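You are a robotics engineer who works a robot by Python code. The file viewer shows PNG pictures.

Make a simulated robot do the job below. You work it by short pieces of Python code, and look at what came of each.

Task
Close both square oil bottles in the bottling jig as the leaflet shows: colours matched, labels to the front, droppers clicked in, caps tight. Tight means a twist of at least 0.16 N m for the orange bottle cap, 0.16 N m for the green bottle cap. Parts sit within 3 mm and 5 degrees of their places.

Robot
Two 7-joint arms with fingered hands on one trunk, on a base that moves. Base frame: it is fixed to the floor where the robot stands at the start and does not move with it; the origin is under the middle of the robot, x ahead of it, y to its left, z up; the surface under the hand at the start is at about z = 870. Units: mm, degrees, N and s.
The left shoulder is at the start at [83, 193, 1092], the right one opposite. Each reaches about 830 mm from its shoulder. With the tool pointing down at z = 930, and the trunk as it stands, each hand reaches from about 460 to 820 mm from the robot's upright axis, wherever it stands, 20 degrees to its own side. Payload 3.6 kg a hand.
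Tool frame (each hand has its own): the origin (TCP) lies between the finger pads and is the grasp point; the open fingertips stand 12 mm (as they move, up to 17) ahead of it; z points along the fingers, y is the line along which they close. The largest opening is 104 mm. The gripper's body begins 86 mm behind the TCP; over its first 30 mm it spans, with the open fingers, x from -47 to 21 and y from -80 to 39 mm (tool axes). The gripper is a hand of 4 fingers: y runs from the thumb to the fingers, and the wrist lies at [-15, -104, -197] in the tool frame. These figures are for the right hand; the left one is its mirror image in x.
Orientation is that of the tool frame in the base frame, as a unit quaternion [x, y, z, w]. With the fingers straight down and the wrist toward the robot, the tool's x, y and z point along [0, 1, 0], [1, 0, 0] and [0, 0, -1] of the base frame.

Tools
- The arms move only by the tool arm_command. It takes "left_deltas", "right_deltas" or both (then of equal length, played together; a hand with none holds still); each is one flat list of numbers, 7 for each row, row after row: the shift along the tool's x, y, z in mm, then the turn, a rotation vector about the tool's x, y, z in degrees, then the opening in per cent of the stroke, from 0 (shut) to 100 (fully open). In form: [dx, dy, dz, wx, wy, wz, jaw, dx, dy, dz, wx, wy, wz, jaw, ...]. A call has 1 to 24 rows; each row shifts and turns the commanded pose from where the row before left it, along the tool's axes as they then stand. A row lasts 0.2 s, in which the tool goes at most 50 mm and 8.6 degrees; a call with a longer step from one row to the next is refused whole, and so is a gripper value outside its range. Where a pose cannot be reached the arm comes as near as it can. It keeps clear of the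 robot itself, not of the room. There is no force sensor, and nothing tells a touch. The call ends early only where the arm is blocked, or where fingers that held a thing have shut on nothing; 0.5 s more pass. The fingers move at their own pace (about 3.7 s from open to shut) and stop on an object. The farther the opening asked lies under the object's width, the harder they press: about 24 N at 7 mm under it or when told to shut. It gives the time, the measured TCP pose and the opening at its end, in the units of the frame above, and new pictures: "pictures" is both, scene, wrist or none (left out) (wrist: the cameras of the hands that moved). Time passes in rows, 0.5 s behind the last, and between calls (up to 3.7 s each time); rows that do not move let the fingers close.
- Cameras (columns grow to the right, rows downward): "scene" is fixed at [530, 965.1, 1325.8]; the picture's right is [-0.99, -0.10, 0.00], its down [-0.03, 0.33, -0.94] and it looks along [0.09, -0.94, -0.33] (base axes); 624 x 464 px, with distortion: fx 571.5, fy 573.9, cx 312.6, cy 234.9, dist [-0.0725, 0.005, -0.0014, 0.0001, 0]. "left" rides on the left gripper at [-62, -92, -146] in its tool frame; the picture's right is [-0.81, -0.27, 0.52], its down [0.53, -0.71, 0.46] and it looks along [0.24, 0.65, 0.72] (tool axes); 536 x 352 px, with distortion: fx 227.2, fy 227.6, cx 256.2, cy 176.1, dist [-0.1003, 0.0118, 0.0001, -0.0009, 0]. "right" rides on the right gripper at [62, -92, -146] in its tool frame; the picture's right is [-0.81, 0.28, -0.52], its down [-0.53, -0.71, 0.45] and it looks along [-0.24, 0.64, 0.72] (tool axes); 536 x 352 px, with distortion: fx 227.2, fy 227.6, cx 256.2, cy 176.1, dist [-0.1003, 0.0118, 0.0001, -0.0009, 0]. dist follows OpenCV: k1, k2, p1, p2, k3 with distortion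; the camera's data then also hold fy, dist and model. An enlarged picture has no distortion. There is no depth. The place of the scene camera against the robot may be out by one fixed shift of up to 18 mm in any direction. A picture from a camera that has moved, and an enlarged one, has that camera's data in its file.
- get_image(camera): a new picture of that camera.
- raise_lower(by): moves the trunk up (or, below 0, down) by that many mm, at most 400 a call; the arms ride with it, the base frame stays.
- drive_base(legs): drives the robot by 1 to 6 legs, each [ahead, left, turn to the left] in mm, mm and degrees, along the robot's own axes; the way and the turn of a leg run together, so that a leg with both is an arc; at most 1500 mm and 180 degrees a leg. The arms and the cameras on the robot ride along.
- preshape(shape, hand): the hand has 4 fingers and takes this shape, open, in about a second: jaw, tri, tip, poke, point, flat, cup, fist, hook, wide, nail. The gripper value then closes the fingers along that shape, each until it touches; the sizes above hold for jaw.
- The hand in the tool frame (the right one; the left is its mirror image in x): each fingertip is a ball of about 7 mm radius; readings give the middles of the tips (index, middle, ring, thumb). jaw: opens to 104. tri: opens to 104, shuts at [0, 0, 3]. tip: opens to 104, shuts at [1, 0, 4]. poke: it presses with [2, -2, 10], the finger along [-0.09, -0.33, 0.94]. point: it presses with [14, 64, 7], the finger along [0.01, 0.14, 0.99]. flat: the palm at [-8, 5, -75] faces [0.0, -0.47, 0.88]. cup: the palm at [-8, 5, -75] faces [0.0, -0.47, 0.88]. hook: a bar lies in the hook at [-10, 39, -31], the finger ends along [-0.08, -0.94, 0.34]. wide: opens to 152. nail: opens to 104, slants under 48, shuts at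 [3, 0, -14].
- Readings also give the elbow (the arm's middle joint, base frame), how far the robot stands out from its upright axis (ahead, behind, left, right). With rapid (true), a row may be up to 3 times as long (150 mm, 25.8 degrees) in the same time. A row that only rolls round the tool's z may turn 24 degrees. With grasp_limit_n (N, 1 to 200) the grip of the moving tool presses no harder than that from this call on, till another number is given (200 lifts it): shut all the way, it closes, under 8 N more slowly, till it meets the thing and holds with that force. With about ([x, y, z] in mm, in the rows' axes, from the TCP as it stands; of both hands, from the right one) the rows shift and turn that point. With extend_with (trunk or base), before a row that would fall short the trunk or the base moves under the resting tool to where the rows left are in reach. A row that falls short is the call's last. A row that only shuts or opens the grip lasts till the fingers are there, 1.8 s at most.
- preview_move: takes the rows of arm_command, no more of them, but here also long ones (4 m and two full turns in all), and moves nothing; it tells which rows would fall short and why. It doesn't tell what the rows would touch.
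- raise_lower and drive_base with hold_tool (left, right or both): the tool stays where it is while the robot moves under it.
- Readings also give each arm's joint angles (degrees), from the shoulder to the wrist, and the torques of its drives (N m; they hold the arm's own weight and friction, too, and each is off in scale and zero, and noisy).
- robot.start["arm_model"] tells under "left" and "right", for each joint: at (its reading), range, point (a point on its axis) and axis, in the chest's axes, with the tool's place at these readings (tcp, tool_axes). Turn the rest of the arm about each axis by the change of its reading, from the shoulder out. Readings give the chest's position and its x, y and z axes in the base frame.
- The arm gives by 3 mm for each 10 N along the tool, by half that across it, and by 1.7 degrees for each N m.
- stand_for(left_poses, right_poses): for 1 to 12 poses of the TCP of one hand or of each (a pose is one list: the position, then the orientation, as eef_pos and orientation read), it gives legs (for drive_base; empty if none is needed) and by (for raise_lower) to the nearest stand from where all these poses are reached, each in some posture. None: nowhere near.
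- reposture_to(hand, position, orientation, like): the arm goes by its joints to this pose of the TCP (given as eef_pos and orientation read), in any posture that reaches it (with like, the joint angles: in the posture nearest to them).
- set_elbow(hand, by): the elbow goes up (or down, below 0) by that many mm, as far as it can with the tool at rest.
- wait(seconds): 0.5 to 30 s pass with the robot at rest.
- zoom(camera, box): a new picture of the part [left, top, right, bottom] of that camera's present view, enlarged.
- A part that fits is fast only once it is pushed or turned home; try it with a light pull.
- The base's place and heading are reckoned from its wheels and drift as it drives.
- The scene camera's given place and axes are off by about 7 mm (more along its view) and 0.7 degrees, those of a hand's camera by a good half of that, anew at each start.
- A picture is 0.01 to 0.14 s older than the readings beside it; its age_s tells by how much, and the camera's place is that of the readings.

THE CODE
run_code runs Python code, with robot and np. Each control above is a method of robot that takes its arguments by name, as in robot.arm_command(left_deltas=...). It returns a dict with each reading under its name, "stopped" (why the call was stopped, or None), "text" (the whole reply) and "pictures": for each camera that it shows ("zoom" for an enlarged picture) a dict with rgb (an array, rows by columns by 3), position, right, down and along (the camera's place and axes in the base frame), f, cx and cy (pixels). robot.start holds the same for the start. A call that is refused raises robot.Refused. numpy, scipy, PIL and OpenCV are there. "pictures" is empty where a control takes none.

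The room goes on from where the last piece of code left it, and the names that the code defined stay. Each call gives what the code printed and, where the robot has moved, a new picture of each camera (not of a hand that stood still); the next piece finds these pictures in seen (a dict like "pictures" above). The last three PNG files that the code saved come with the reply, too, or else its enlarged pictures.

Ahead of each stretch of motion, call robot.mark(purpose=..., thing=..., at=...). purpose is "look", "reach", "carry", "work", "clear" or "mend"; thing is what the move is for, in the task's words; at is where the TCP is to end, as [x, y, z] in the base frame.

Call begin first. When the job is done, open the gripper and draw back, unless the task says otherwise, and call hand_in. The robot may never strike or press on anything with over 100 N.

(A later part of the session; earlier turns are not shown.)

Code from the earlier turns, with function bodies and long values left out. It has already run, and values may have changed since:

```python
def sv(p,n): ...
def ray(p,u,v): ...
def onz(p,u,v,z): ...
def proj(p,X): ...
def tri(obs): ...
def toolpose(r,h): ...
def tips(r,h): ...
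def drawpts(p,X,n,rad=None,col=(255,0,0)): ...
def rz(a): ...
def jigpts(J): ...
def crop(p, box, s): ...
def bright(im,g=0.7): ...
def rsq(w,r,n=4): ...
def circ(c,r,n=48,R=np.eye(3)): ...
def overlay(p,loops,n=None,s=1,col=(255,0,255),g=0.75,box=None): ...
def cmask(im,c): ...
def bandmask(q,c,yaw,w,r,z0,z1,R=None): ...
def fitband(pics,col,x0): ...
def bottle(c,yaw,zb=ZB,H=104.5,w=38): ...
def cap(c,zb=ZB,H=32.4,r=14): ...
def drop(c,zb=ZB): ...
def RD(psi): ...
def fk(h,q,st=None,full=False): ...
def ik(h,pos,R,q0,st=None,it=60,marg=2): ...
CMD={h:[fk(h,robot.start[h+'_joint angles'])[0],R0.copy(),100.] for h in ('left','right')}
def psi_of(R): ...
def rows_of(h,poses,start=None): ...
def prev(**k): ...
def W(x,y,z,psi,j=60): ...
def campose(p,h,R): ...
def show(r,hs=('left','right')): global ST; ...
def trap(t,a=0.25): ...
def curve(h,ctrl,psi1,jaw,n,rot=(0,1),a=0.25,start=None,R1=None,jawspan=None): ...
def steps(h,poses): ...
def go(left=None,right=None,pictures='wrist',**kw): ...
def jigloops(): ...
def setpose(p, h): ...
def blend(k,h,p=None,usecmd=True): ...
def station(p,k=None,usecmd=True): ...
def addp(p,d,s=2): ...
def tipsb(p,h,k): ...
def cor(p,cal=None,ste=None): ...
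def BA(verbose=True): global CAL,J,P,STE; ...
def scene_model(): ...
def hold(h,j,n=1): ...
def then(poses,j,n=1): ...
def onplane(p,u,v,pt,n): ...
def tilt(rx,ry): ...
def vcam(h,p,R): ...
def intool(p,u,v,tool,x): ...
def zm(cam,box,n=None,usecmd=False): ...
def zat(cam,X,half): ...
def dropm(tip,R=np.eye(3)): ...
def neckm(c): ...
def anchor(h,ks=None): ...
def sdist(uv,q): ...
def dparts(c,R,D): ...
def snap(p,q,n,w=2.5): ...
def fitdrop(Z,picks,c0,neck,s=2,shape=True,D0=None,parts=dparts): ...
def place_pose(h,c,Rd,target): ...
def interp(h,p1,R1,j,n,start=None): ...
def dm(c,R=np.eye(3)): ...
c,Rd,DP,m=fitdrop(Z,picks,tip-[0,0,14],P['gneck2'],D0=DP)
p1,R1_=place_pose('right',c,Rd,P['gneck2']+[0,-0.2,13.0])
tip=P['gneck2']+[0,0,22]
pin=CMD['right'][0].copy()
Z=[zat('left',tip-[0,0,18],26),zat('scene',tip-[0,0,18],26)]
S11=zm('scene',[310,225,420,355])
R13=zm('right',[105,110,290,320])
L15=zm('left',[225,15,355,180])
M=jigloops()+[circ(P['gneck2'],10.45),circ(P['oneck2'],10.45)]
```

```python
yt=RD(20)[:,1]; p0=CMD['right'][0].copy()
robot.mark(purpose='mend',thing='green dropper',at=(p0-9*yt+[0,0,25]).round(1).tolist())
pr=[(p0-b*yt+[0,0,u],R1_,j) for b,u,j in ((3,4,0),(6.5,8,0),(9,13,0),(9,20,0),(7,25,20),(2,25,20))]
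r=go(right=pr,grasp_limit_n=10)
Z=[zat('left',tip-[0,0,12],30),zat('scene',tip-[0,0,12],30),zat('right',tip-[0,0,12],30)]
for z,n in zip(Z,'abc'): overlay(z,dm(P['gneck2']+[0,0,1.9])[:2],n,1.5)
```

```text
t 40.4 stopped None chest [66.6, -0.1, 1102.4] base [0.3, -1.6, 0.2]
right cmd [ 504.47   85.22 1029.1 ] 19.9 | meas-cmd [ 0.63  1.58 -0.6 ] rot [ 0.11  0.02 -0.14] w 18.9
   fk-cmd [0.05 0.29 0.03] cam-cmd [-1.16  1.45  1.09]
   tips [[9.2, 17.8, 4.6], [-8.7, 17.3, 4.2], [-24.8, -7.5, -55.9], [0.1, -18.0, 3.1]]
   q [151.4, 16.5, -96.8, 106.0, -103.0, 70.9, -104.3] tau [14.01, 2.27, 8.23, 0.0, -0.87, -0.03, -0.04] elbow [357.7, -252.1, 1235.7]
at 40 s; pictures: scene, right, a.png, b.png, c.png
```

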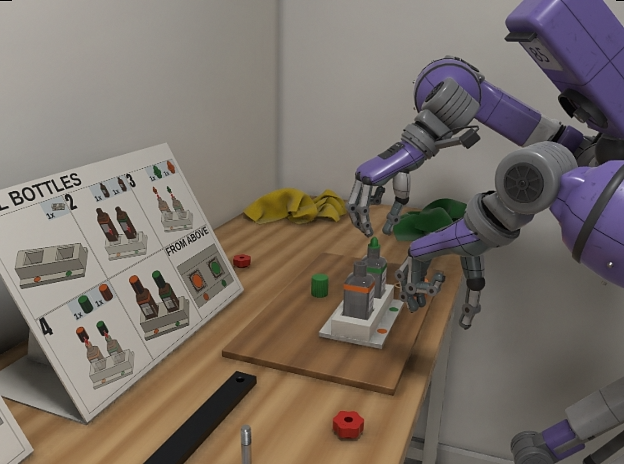

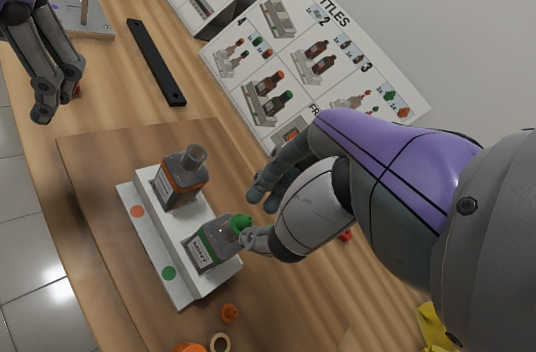

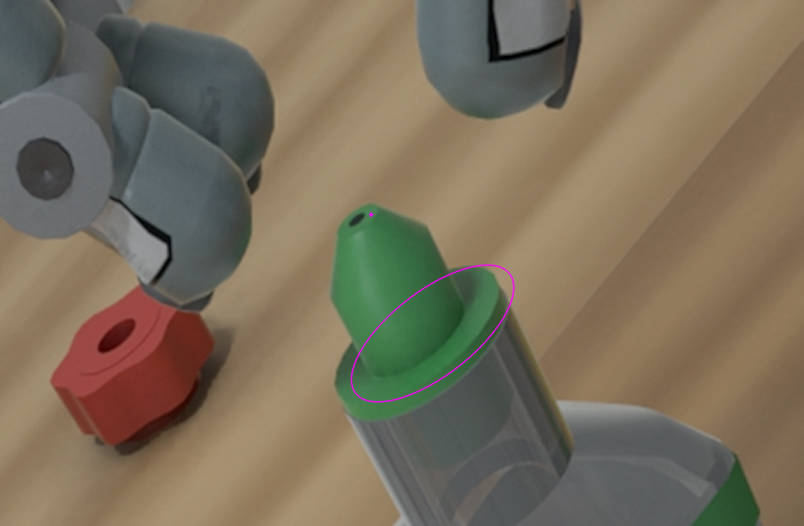

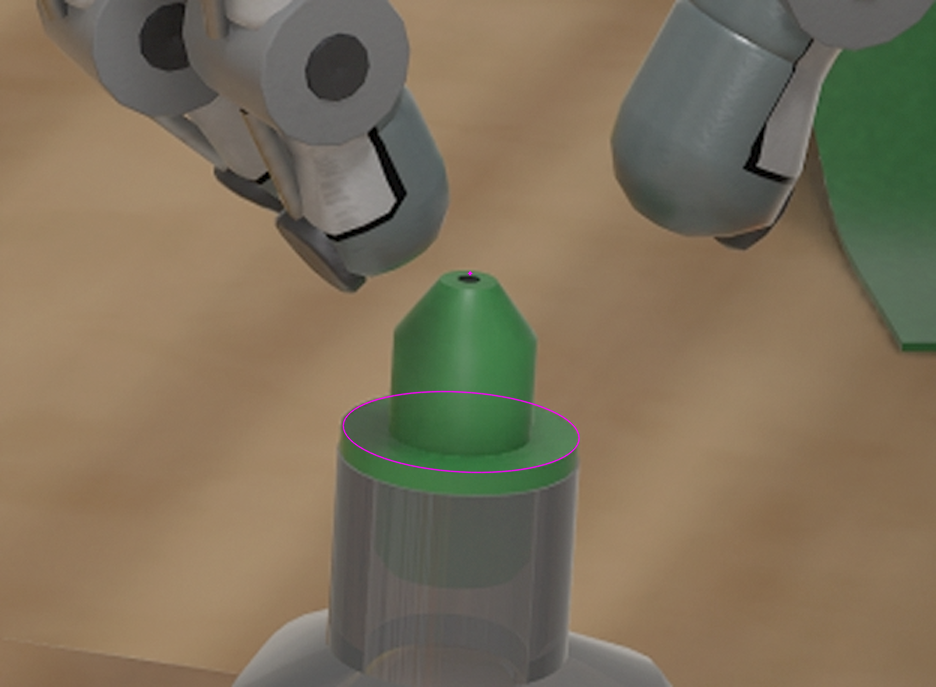

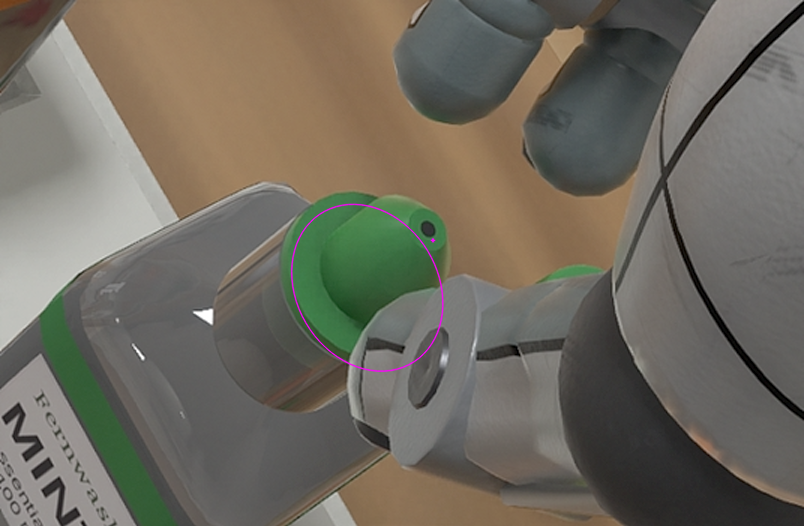

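```python
pg=np.array([506.4,86.6,1010.8])
robot.mark(purpose='work',thing='green dropper',at=(pg+[0,0,4]).round(1).tolist())
Sa=zat('scene',P['gneck2']-[0,0,10],40)
pr=then(interp('right',pg,R1_,20,3),0,1)+[(pg+[0,0,u],R1_,0) for u in (0.3,2,4)]
r=go(right=pr,grasp_limit_n=9)
Sb=zat('scene',P['gneck2']-[0,0,10],40)
sv(np.hstack([overlay(z,[circ(P['gneck2'],10.45)]) for z in (Sa,Sb)]),'a')
```

```text
t 43.3 stopped None chest [66.7, -0.1, 1102.4] base [0.3, -1.6, 0.2]
right cmd [ 506.4   86.6 1014.8] 19.9 | meas-cmd [ 0.   1.2 -0.2] rot [ 0.11  0.02 -0.14] w 3.6
   fk-cmd [ 0.02  1.24 -0.66] cam-cmd [-0.39  1.47  0.49]
   tips [[8.6, 6.7, 4.1], [-9.2, 9.3, 4.5], [-25.1, -5.0, -65.1], [0.0, -10.9, 3.3]]
   q [149.9, 16.1, -97.8, 106.5, -105.2, 70.1, -103.0] tau [15.31, 2.71, 8.66, -0.93, -0.95, -0.01, -0.11] elbow [360.6, -251.2, 1226.9]
at 43 s; pictures: scene, right, a.png
```

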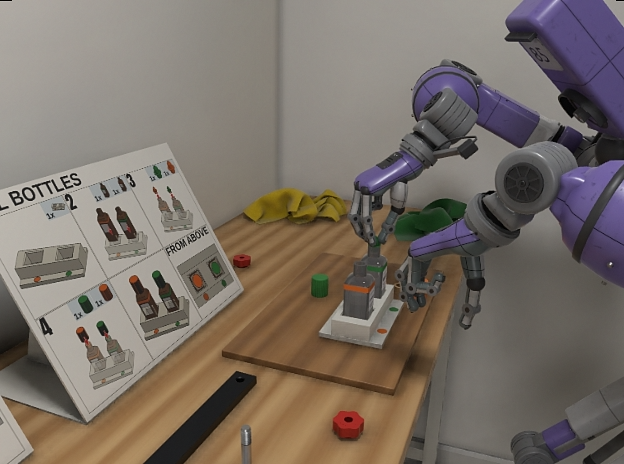

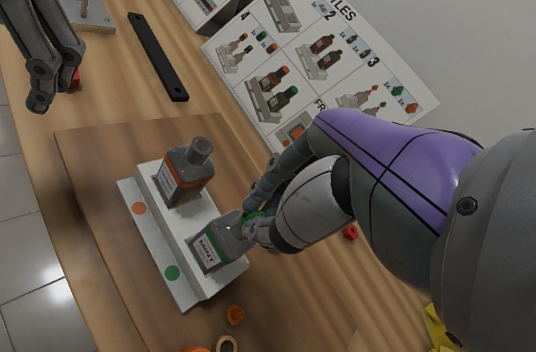

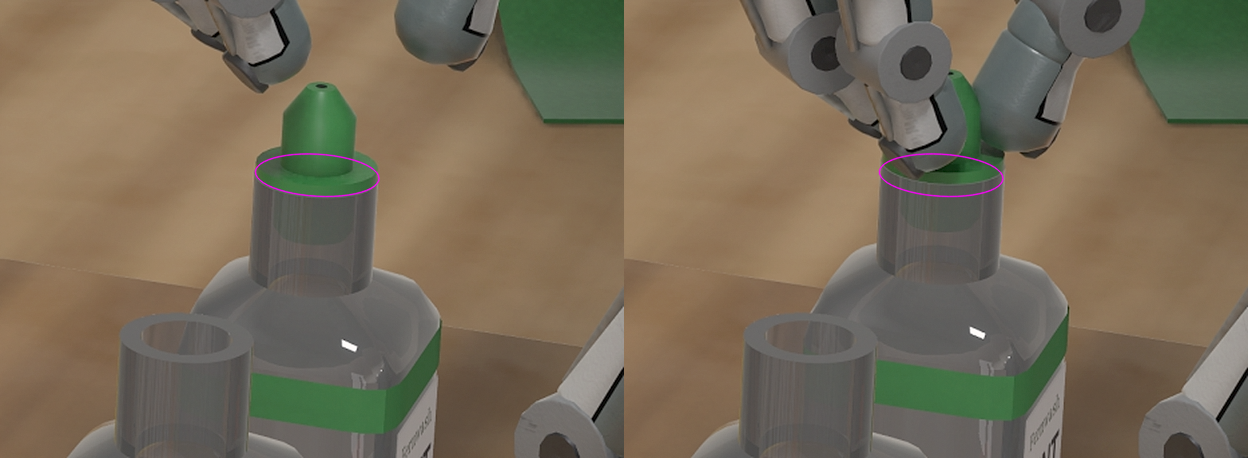

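```python
RT=RD(psi_of(R1_)).T@R1_
Ro=RD(-20)@RT
cin=np.array([0.3,0.9,10.45])
od=np.r_[P['odrop'][:2],894.25]-Ro@cin
robot.mark(purpose='clear',thing='green dropper',at=(pg+[0,0,18]).round(1).tolist())
r=go(right=[(pg+[0,0,1.5],R1_,0),(pg,R1_,0),(pg,R1_,22)])
robot.mark(purpose='reach',thing='orange dropper',at=od.round(1).tolist())
oh=od+[0,0,16]
pr=curve('right',[pg+[0,-25,45],oh+[-4,-22,125],oh+[0,0,50],oh],-20,22,12,rot=(0.1,0.7),R1=Ro)
print(steps('right',pr))
for p,R,j in pr: print(p.round(),R.T@(P['gneck2']+[0,0,16]-p))
```

```text
t 45.2 stopped None chest [66.6, -0.1, 1102.4] base [0.3, -1.6, 0.2]
right cmd [ 506.4   86.6 1010.8] 19.9 | meas-cmd [ 0.3  1.  -0.9] rot [ 0.11  0.02 -0.14] w 23.3
   fk-cmd [ 0.24  0.74 -0.96] cam-cmd [0.41 2.17 0.49]
   tips [[9.4, 19.0, 3.2], [-8.6, 19.4, 3.5], [-24.9, -6.4, -55.1], [0.2, -19.5, 4.0]]
   q [149.5, 16.1, -98.1, 106.7, -105.7, 70.0, -102.6] tau [14.56, 2.14, 8.1, -0.44, -0.79, 0.03, -0.13] elbow [361.3, -252.9, 1226.7]
(np.float64(20.1), np.float64(6.29))
[ 506.   85. 1014.] [ 1.72  1.63 -0.42]
[ 506.   79. 1022.] [7.52 3.5  7.6 ]
[ 503.   65. 1031.] [20.45  7.2  17.59]
[ 498.   47. 1035.] [39.59 11.55 21.38]
[ 492.   29. 1027.] [58.06 13.13 13.47]
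[ 488.   19. 1010.] [70.17 10.62 -3.21]
[485.  14. 991.] [ 75.79   5.36 -23.05]
[484.  13. 971.] [ 77.08   0.06 -43.52]
[484.  14. 951.] [ 76.39   1.13 -63.63]
[484.  15. 934.] [ 75.37   2.52 -80.33]
[484.  16. 924.] [ 74.96   3.26 -90.37]
[484.  16. 921.] [ 74.92   3.49 -93.72]
at 45 s; pictures: scene, right
```

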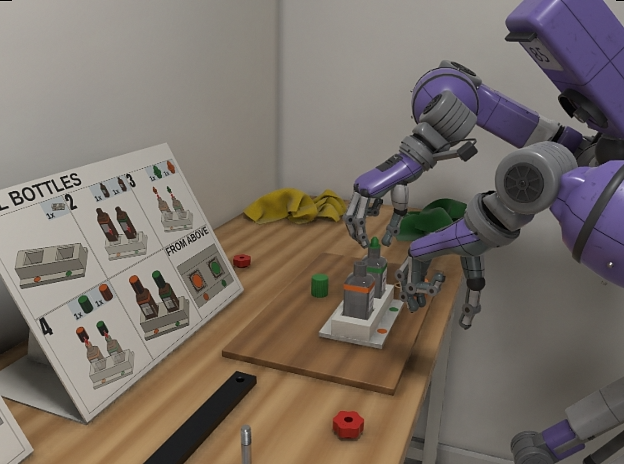

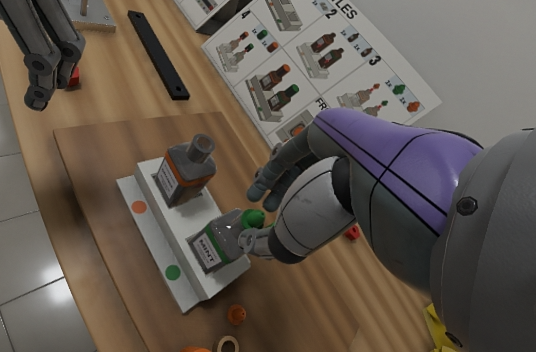

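```python
CMD['right'][0]=CMD['right'][0]+[0.2,0.7,0]
pr=curve('right',[pg+[0,-25,45],od+[-4,-22,140],od+[0,0,66],od],-20,22,13,rot=(0.1,0.65),R1=Ro)
rr=prev(right=pr)
if 'short' not in rr['text']:
    r=go(right=pr)
    Z=[zat('right',P['odrop']-[0,0,10],35),zat('left',P['odrop']-[0,0,5],35)]
    for z,n in zip(Z,'abc'): overlay(z,dm(P['odrop']-[0,0,14.5])[:2],n,1.5)
```

```text
every row is in reach
right fingertips at the last pose, as now bent (base frame): [[505.0, 17.0, 902.0], [499.0, 0.0, 902.0], [465.0, -5.0, 960.0], [465.0, 22.0, 900.0]]
t 48.2 stopped None chest [66.0, 0.4, 1102.7] base [0.3, -1.6, 0.2]
right cmd [484.1   15.56 904.62] -20.0 | meas-cmd [ 1.3  -1.56  0.18] rot [-0.08 -0.18  0.21] w 23.3
   fk-cmd [-0.49 -0.73 -0.5 ] cam-cmd [-0.13 -0.5   2.04]
   tips [[9.4, 19.0, 3.2], [-8.6, 19.4, 3.5], [-24.9, -7.0, -54.7], [0.2, -19.5, 4.0]]
   q [142.2, 12.7, -107.7, 115.9, -113.5, 92.1, -56.3] tau [13.97, 1.74, 7.54, 0.83, -0.8, 0.38, -0.03] elbow [378.6, -232.6, 1187.3]
at 48 s; pictures: scene, right, a.png, b.png
```

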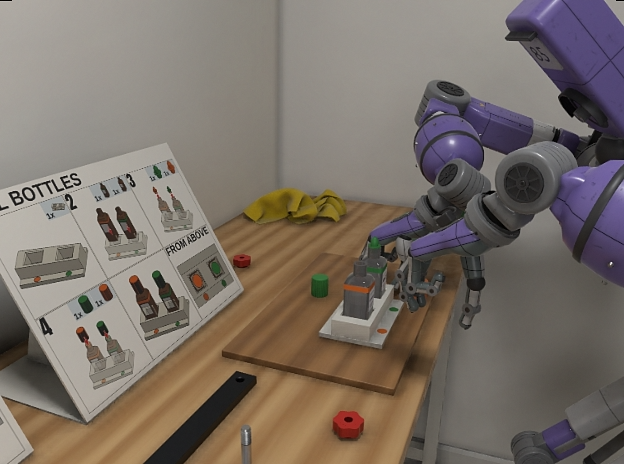

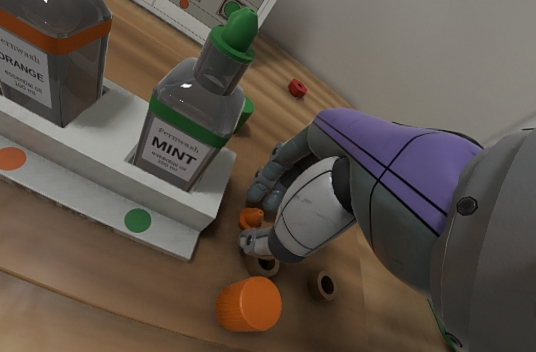

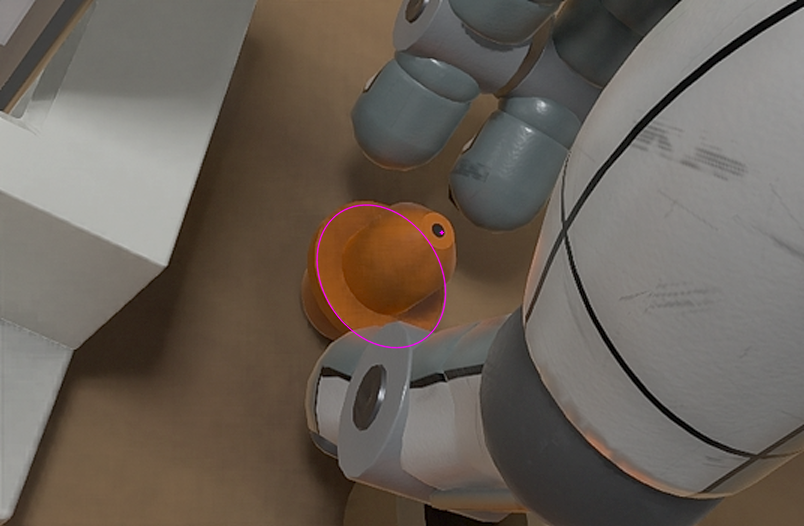

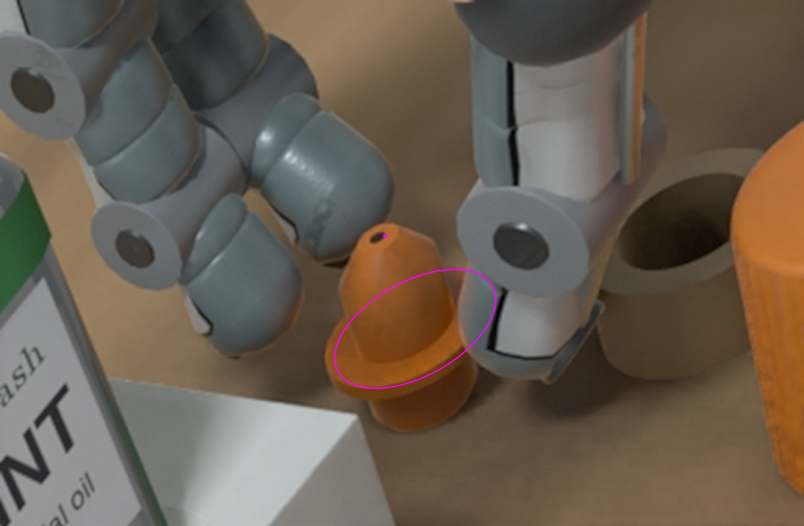

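```python
p0=od+Ro[:,0]*1.1
r=go(right=[(p0,Ro,16),(p0,Ro,2)],grasp_limit_n=13)
Z=[zat('right',P['odrop']-[0,0,10],30),zat('left',P['odrop']-[0,0,5],30)]
for z,n in zip(Z,'abc'): overlay(z,dm(P['odrop']-[0,0,14.5])[:2],n,1.5)
```

```text
t 49.8 stopped None chest [65.9, 0.4, 1102.7] base [0.3, -1.6, 0.2]
right cmd [484.47  16.59 904.62] -20.0 | meas-cmd [ 0.93 -0.49  0.88] rot [-0.08 -0.18  0.21] w 6.3
   fk-cmd [-0.27  0.13 -0.46] cam-cmd [ 0.69 -0.33  1.34]
   tips [[7.4, 8.7, 4.2], [-8.5, 8.8, 3.4], [-25.0, -7.0, -59.7], [-0.1, -9.6, 1.7]]
   q [142.1, 12.4, -107.6, 115.5, -113.5, 92.1, -56.5] tau [14.13, 1.76, 7.27, 0.61, -0.71, 0.35, -0.12] elbow [379.4, -234.7, 1182.2]
at 50 s; pictures: scene, right, a.png, b.png
```

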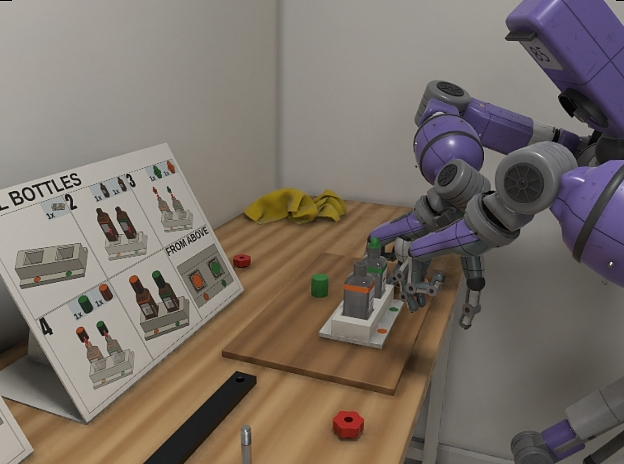

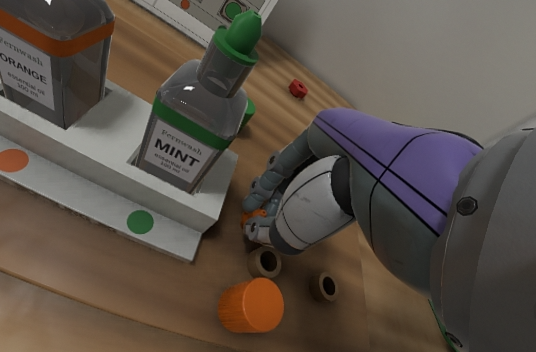

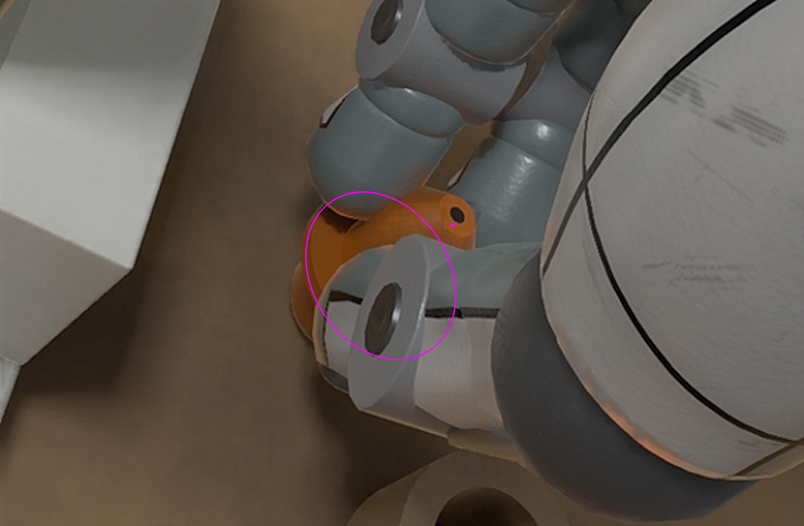

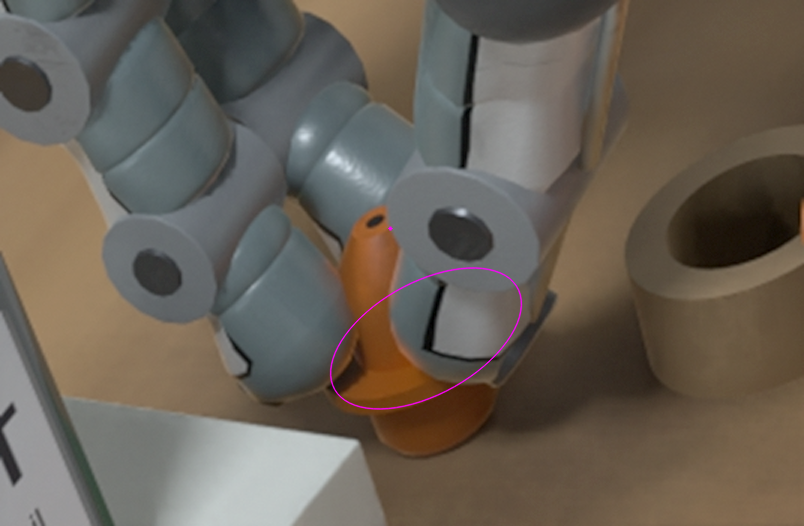

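```python
R2_=RD(20)@RT
oh=P['oneck2']+[0,0,14.5]-R2_@cin
robot.mark(purpose='carry',thing='orange dropper',at=(oh-[0,0,7.5]).round(1).tolist())
p0=CMD['right'][0]
pr=curve('right',[p0+[0,0,185],oh+[0,0,60],oh],20,2,14,rot=(0.3,0.9),R1=R2_)
print(steps('right',pr),[p.round().tolist() for p,_,_ in pr])
rr=prev(right=pr)
if 'short' not in rr['text']:
    r=go(right=pr)
    tip=P['oneck2']+[0,0,28]
    Z=[zat('right',tip-[0,0,20],26),zat('left',tip-[0,0,18],26),zat('scene',tip-[0,0,18],26)]
    for z,n in zip(Z,'abc'): overlay(z,[],n,2)
```

```text
(np.float64(26.4), np.float64(5.41)) [[484.0, 17.0, 908.0], [485.0, 17.0, 920.0], [485.0, 18.0, 939.0], [486.0, 23.0, 964.0], [488.0, 30.0, 989.0], [491.0, 42.0, 1013.0], [496.0, 57.0, 1033.0], [502.0, 77.0, 1049.0], [508.0, 101.0, 1059.0], [515.0, 126.0, 1060.0], [522.0, 149.0, 1052.0], [525.0, 161.0, 1038.0], [526.0, 165.0, 1027.0], [526.0, 165.0, 1023.0]]
every row is in reach
right fingertips at the last pose, as now bent (base frame): [[531.0, 175.0, 1020.0], [537.0, 159.0, 1021.0], [524.0, 137.0, 1082.0], [516.0, 161.0, 1020.0]]
t 52.9 stopped None chest [66.0, 0.4, 1102.3] base [0.3, -1.6, 0.2]
right cmd [ 526.06  164.76 1023.18] 20.0 | meas-cmd [ 0.64  0.34 -0.08] rot [-0.11 -0.1  -0.21] w 5.5
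   fk-cmd [ 0.17 -0.14 -1.04] cam-cmd [ 1.06 -1.13  1.35]
   tips [[7.5, 7.0, 3.4], [-9.8, 9.1, 4.0], [-25.0, -3.3, -64.5], [-0.1, -9.6, 1.7]]
   q [145.4, 2.0, -93.0, 88.6, -106.1, 73.5, -108.0] tau [15.46, 3.53, 8.06, 0.08, -0.81, -0.08, -0.08] elbow [371.1, -173.9, 1209.0]
at 53 s; pictures: scene, right, a.png, b.png, c.png
```

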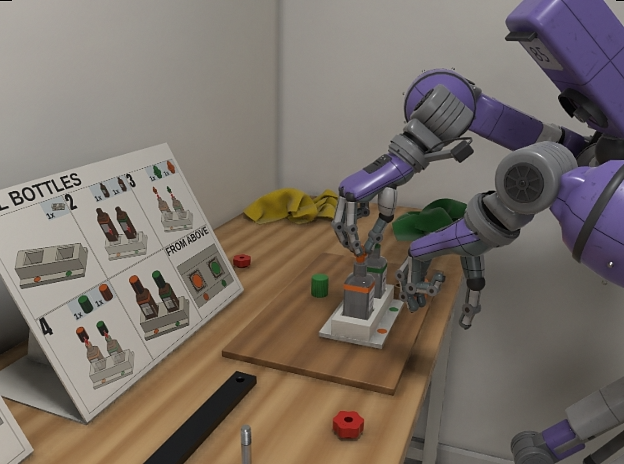

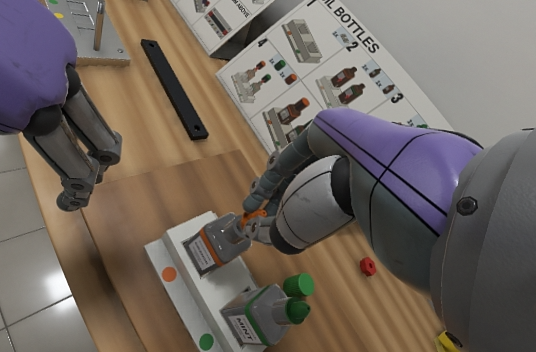

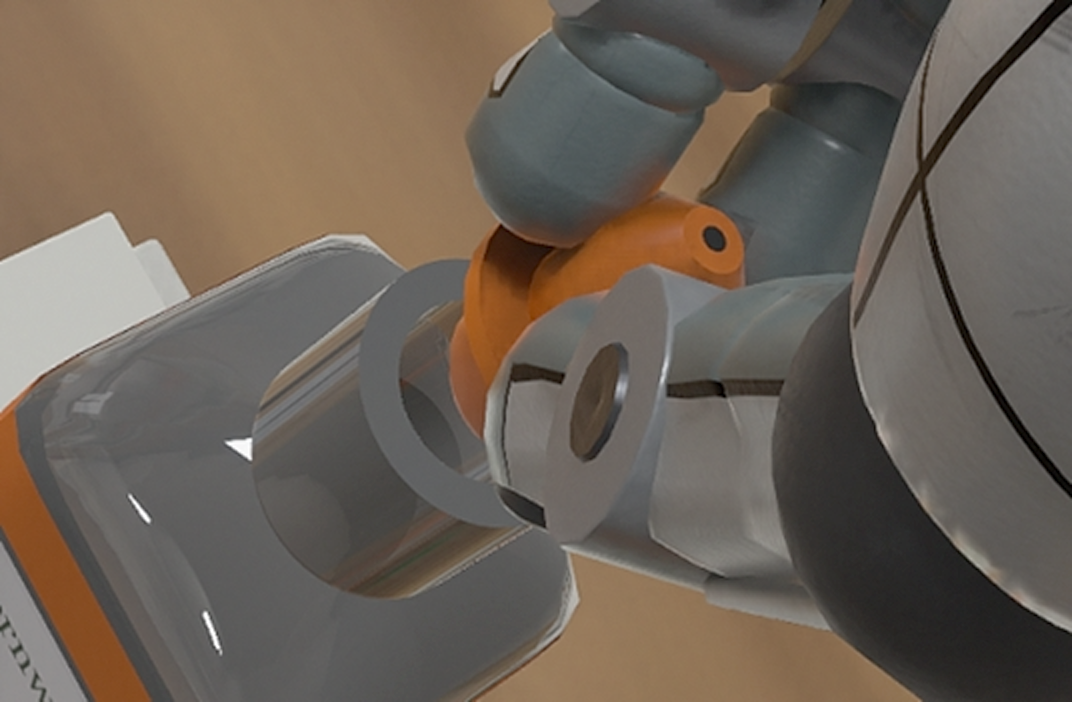

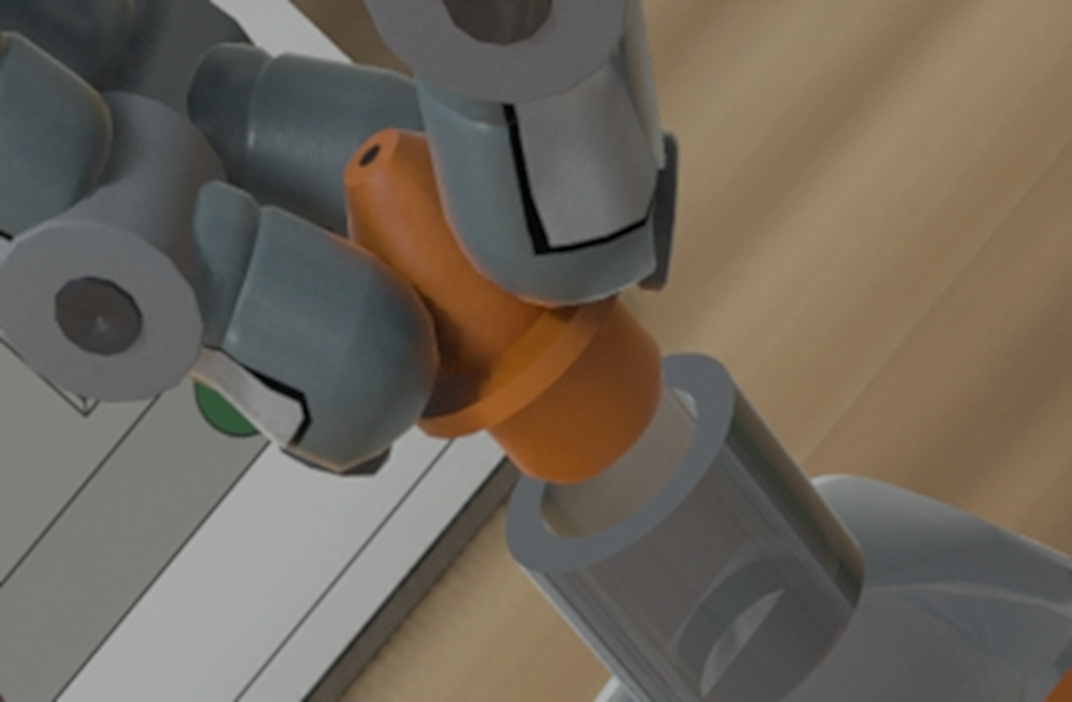

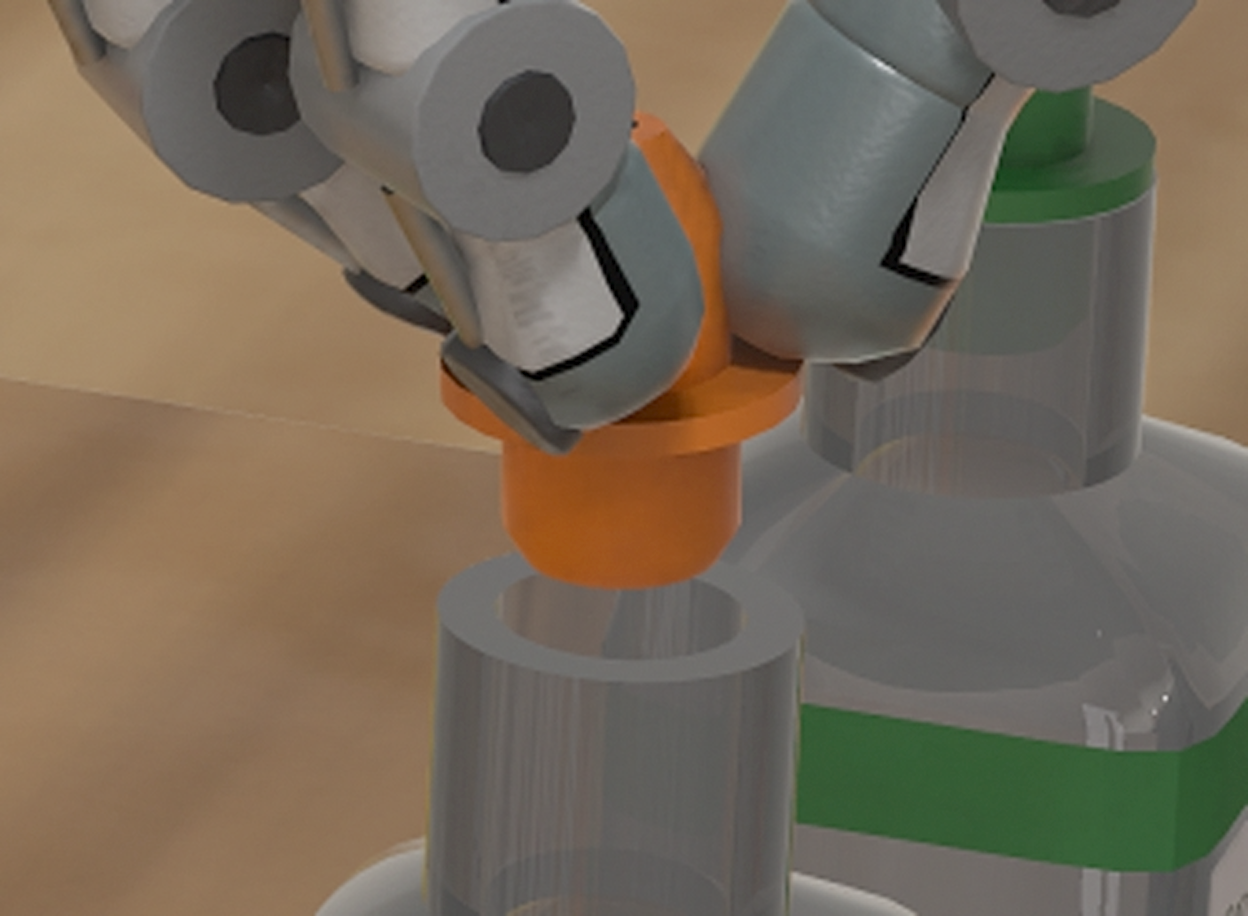

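```python
picks=[dict(tip=(714,238),fh=[(463,305),(468,268),(488,235),(470,350),(485,382)],plug=[(449,365),(454,335),(457,400),(475,428)],no=[(359,370),(368,420),(400,475),(450,515),(380,297),(440,260)],nh=[(300,355),(340,326),(450,577),(490,554)]),
dict(tip=(370,155),fh=[(425,432),(445,437),(612,308)],fl=[(500,422),(550,388),(590,342)],ft=[(470,405),(520,374),(560,330)],plug=[(500,446),(522,470),(560,484),(605,468),(645,428),(663,385),(658,348),(638,321)],no=[(506,530),(550,571),(610,558),(670,511),(720,445),(734,390),(690,354),(514,490)],nh=[(550,607),(590,657),(770,425),(800,464)]),
dict(fh=[(441,375),(445,405),(475,428),(802,370),(800,398)],fl=[(610,456),(690,451),(770,425)],ft=[(630,424),(700,416),(770,393)],plug=[(502,470),(503,515),(520,555),(570,583),(630,590),(690,580),(725,552),(741,515),(741,470)],no=[(438,605),(480,563),(803,615),(770,580),(620,681),(520,665),(740,668)],nh=[(432,740),(427,840),(798,760),(794,880)])]
c,Rd,_,m=fitdrop(Z,picks,tip-[0,0,14],P['oneck2'],D0=DP)
print('axis',Rd[:,2],'bottom-neck',c-Rd[:,2]*DP['zb']-P['oneck2'])
print('in tool',CMD['right'][1].T@Rd[:,2],CMD['right'][1].T@(c-CMD['right'][0]))
```

```text
cost 26.4 98 c-neck [ 0.6  -1.04 14.89] tilt [-0.95  2.51] sd [0.07 0.07 0.13 0.27 0.33] off [ 0.41  0.19 -0.47  0.36 -0.17 -0.43]
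{'H': 14.2, 'rf': 10.12, 'tf': 2.07, 'rp': 6.73, 'zc': 9.99, 'rb': 5.5, 'zb': 11.95, 'rn': 10.49, 'ri': 7.61}
axis [0.04 0.02 1.  ] bottom-neck [ 0.07 -1.24  3.01]
in tool [-0.    0.11 -0.99] [-0.88  1.13 10.08]
at 53 s; pictures: none, as the robot has not moved
```

```python
p1,R2_=place_pose('right',c,Rd,P['oneck2']+[0,0,13.0])
r=go(right=interp('right',p1,R2_,2,2)+[(p1-[0,0,d],R2_,2) for d in (1,3,5,6)])
tip=P['oneck2']+[0,0,22]
Z=[zat('left',tip-[0,0,18],26),zat('scene',tip-[0,0,18],26)]
for z,n in zip(Z,'abc'): overlay(z,dm(P['oneck2']+[0,0,7])[:3]+[circ(P['oneck2'],10.45)],n,1.5)
```

```text
t 54.3 stopped None chest [66.0, 0.4, 1102.3] base [0.3, -1.6, 0.2]
right cmd [ 525.03  165.64 1015.2 ] 20.0 | meas-cmd [ 0.17 -0.54  0.5 ] rot [ 0.28 -0.07 -0.16] w 5.5
   fk-cmd [-0.5   0.57 -0.9 ] cam-cmd [0.35 1.29 0.69]
   tips [[7.5, 7.0, 3.4], [-9.8, 9.1, 4.0], [-25.0, -3.3, -64.5], [-0.1, -9.6, 1.7]]
   q [145.0, 2.8, -94.2, 92.3, -110.3, 72.2, -103.6] tau [14.72, 3.0, 8.27, 0.07, -0.79, -0.01, -0.07] elbow [375.3, -179.0, 1207.4]
at 54 s; pictures: scene, right, a.png, b.png
```

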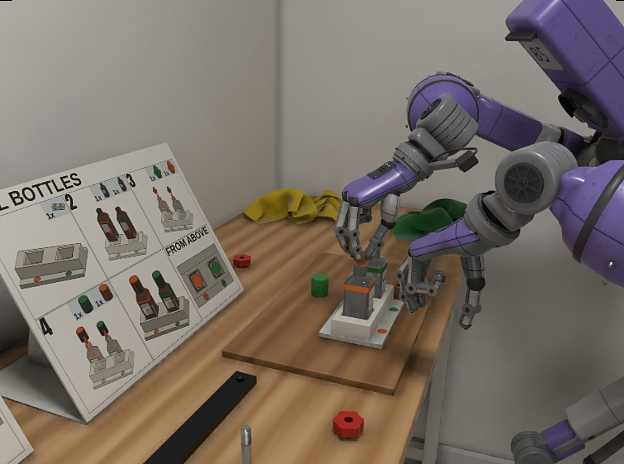

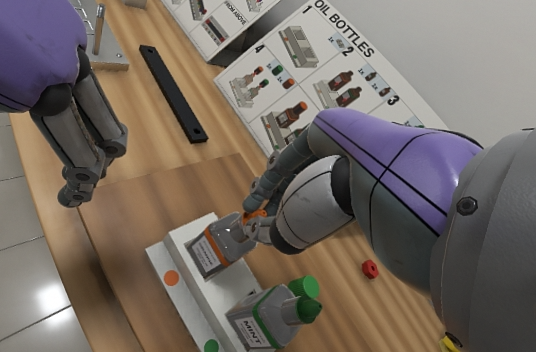

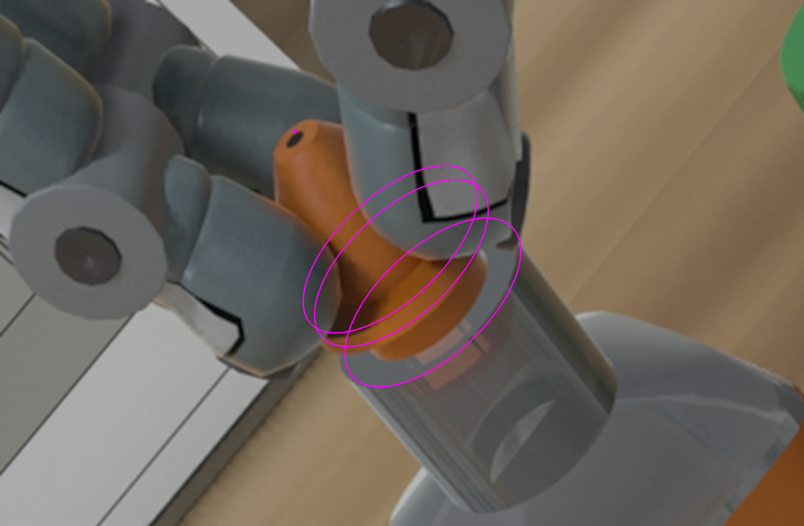

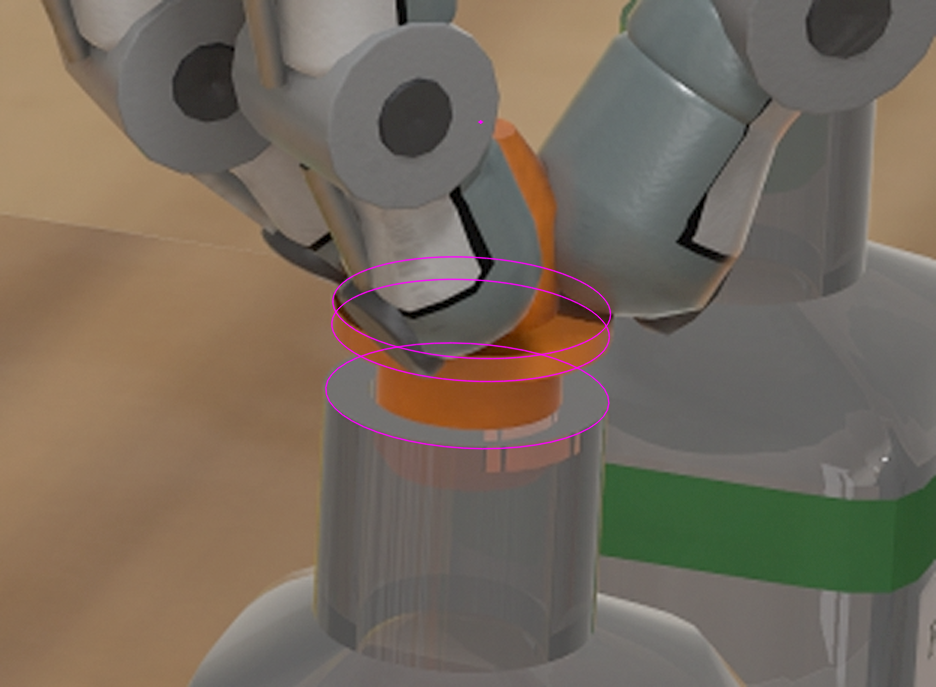

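```python
pin=CMD['right'][0].copy()
robot.mark(purpose='work',thing='orange dropper',at=(pin-[0,0,5]).round(1).tolist())
r=go(right=[(pin+[dx,0,-d],R2_,2) for d,dx in ((2,0),(4.5,0.1),(7,0.4),(9,0.8),(10.5,1.0))])
Z=[zat('left',tip-[0,0,18],26),zat('scene',tip-[0,0,18],26)]
for z,n in zip(Z,'abc'): overlay(z,[circ(P['oneck2'],10.45)],n,1.5)
```

```text
t 55.5 stopped None chest [65.6, -0.2, 1103.1] base [0.3, -1.6, 0.2]
right cmd [ 526.03  165.64 1004.7 ] 20.0 | meas-cmd [-0.43  0.46  6.4 ] rot [ 0.43 -0.46 -0.07] w 6.0
   fk-cmd [-0.92  0.01  5.37] cam-cmd [-0.6   0.04  7.08]
   tips [[7.5, 7.0, 3.4], [-10.7, 9.1, 3.4], [-25.0, -3.3, -64.5], [-1.0, -10.8, 2.8]]
   q [144.5, 2.9, -94.7, 92.9, -111.5, 71.8, -102.8] tau [9.63, 1.67, 3.92, 1.03, -0.05, 0.12, -0.11] elbow [375.0, -179.9, 1203.9]
at 56 s; pictures: scene, right, a.png, b.png
```

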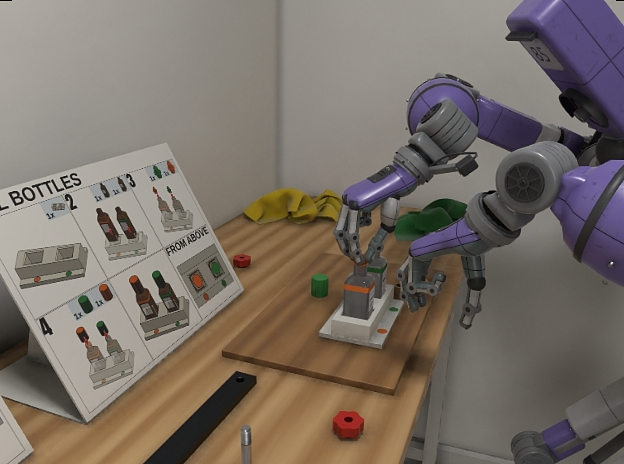

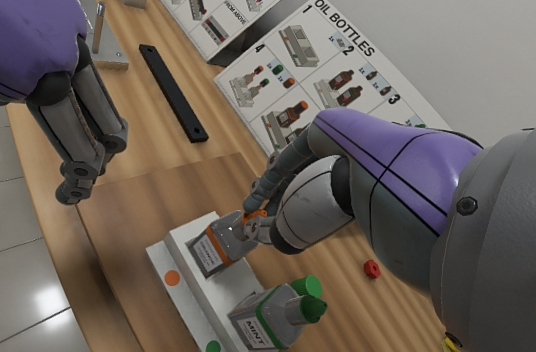

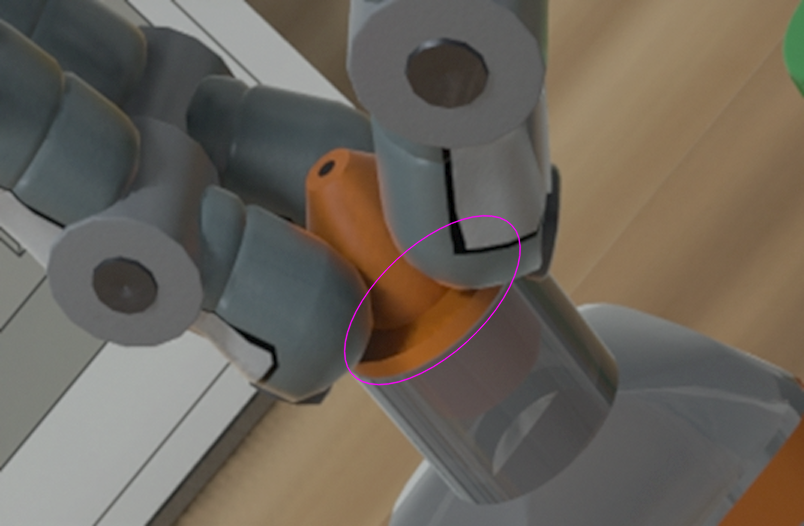

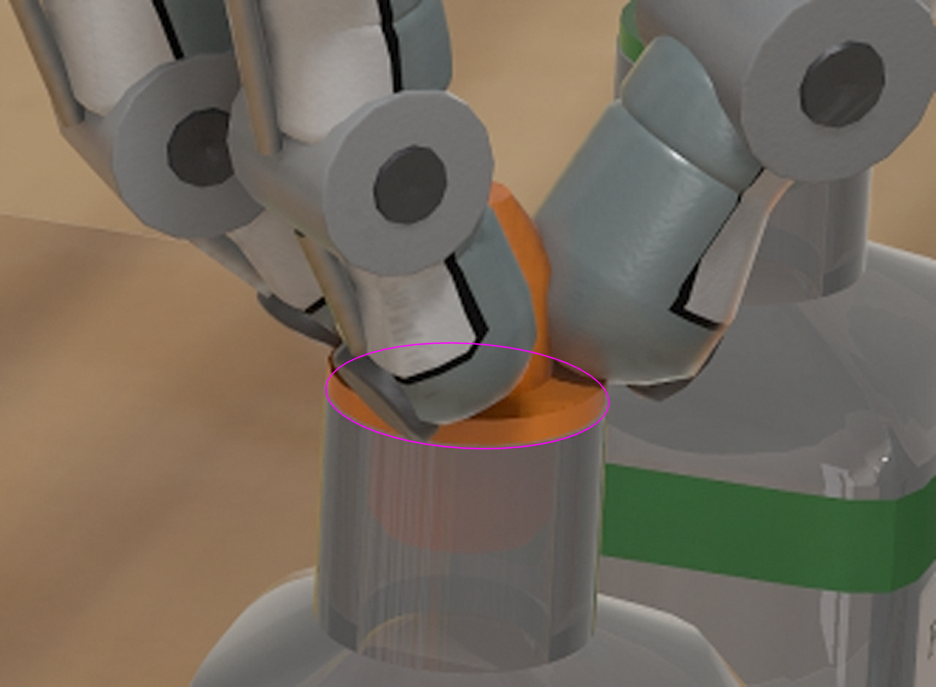

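```python
Sa=zat('scene',P['oneck2']-[0,0,10],40)
r=go(right=[(pin+[dx,0,-d],R2_,2) for d,dx in ((8,0.6),(5,0),(2.5,0),(1,0))])
Sb=zat('scene',P['oneck2']-[0,0,10],40)
sv(np.hstack([overlay(z,[circ(P['oneck2'],10.45)]) for z in (Sa,Sb)]),'a')
```

```text
t 56.8 stopped None chest [66.8, -0.4, 1103.4] base [0.3, -1.6, 0.2]
right cmd [ 525.03  165.64 1014.2 ] 20.0 | meas-cmd [-0.03  0.06 -1.7 ] rot [ 0.21 -0.16 -0.01] w 5.8
   fk-cmd [-0.13 -0.34 -0.3 ] cam-cmd [-0.37  1.35 -0.48]
   tips [[8.0, 5.8, 3.0], [-9.2, 8.8, 3.3], [-25.0, -3.3, -64.5], [-1.0, -10.8, 2.8]]
   q [144.9, 2.8, -94.3, 92.5, -110.5, 72.2, -103.5] tau [16.2, 3.71, 8.88, -0.45, -1.01, -0.01, -0.1] elbow [377.2, -179.5, 1206.9]
at 57 s; pictures: scene, right, a.png
```

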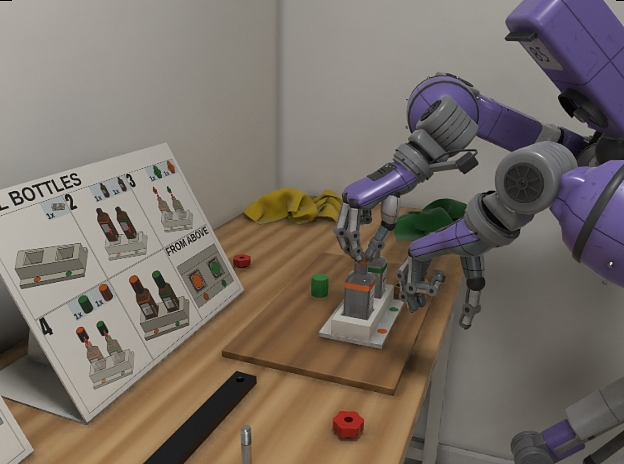

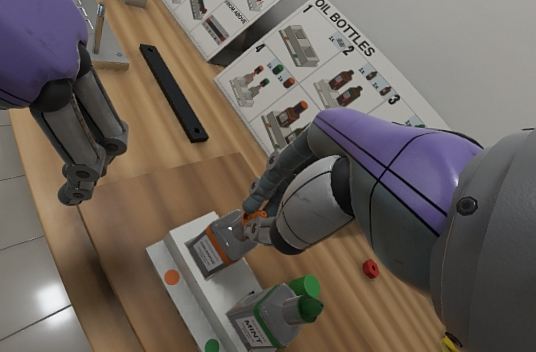

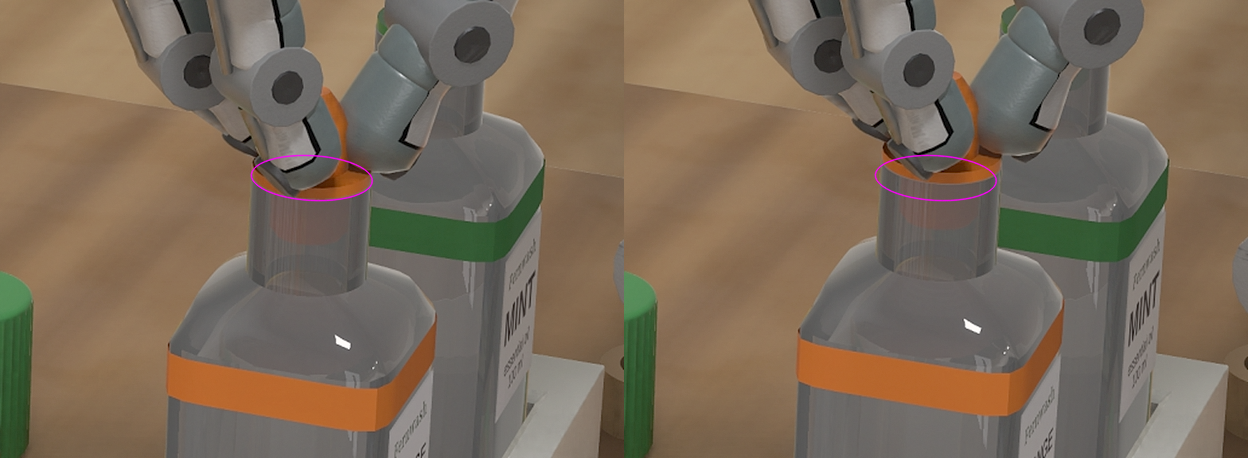

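```python
robot.mark(purpose='clear',thing='orange dropper',at=(pin-[0,0,4.5]).round(1).tolist())
pe=pin+[0.5,0,-4.7]
r=go(right=[(pin+[0.2,0,-3],R2_,2),(pe,R2_,2),(pe,R2_,42)])
print([l for l in r['text'].split('\n') if 'allow' in l])
for a in (60,70):
    prev(right=[W(560,120,1040,30),W(598,34,960,a),W(598,34,908,a),W(570,50,1040,a),W(507,87,1045,a)]+[W(507,87,1012,p) for p in range(a,-121,-10)]);
    print(list(enumerate(range(a,-121,-10),6)))
```

```text
t 58.9 stopped None chest [66.7, -0.4, 1103.4] base [0.3, -1.6, 0.2]
right cmd [ 525.53  165.64 1010.5 ] 20.0 | meas-cmd [-1.03  0.46 -0.4 ] rot [ 0.21 -0.16 -0.01] w 44.3
   fk-cmd [-0.14 -1.01  0.54] cam-cmd [-0.57 -0.55  1.32]
   tips [[8.2, 27.7, 3.8], [-9.1, 29.5, 3.7], [-25.6, -6.7, -56.1], [-0.2, -29.0, 3.1]]
   q [144.6, 2.9, -94.5, 92.7, -110.9, 72.1, -103.2] tau [15.28, 3.19, 8.25, -0.36, -0.8, 0.0, -0.11] elbow [372.3, -179.3, 1202.1]
["right joints allow a turn about the tool's z of: [60.0, -40.0]"]
right hand would fall short: row 2, 3, 4, 22, 23, 24 (row 2: joint 7 at its end (1 is at the shoulder); short by 22.0 mm and 5.0 degrees; no clear posture reaches the last pose from here; it does with the base 100.0 mm ahead and 0.0 to the left; it does with the tool turned by [26.0, -15.0, 0.0] degrees about the base axes; with extend_with the robot looks for a place from which the rows are in reach)
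right fingertips at the last pose, as now bent (base frame): [[500.0, 58.0, 1008.0], [485.0, 66.0, 1008.0], [489.0, 105.0, 1068.0], [521.0, 112.0, 1009.0]]
[(6, 60), (7, 50), (8, 40), (9, 30), (10, 20), (11, 10), (12, 0), (13, -10), (14, -20), (15, -30), (16, -40), (17, -50), (18, -60), (19, -70), (20, -80), (21, -90), (22, -100), (23, -110), (24, -120)]
Traceback (most recent call last):
  File "code48", line 7, in <module>
    prev(right=[W(560,120,1040,30),W(598,34,960,a),W(598,34,908,a),W(570,50,1040,a),W(507,87,1045,a)]+[W(507,87,1012,p) for p in range(a,-121,-10)]);
    ~~~~^^^^^^^^^^^^^^^^^^^^^^^^^^^^^^^^^^^^^^^^^^^^^^^^^^^^^^^^^^^^^^^^^^^^^^^^^^^^^^^^^^^^^^^^^^^^^^^^^^^^^^^^^^^^^^^^^^^^^^^^^^^^^^^^^^^^^^^^^^^^
  File "code14", line 12, in prev
    r=robot.preview_move(**{h+'_deltas':rows_of(h,v) for h,v in k.items()}); print(r['text']); return r
Refused: deltas must be a list of 7 to 168 entries
at 59 s; pictures: scene, right
```

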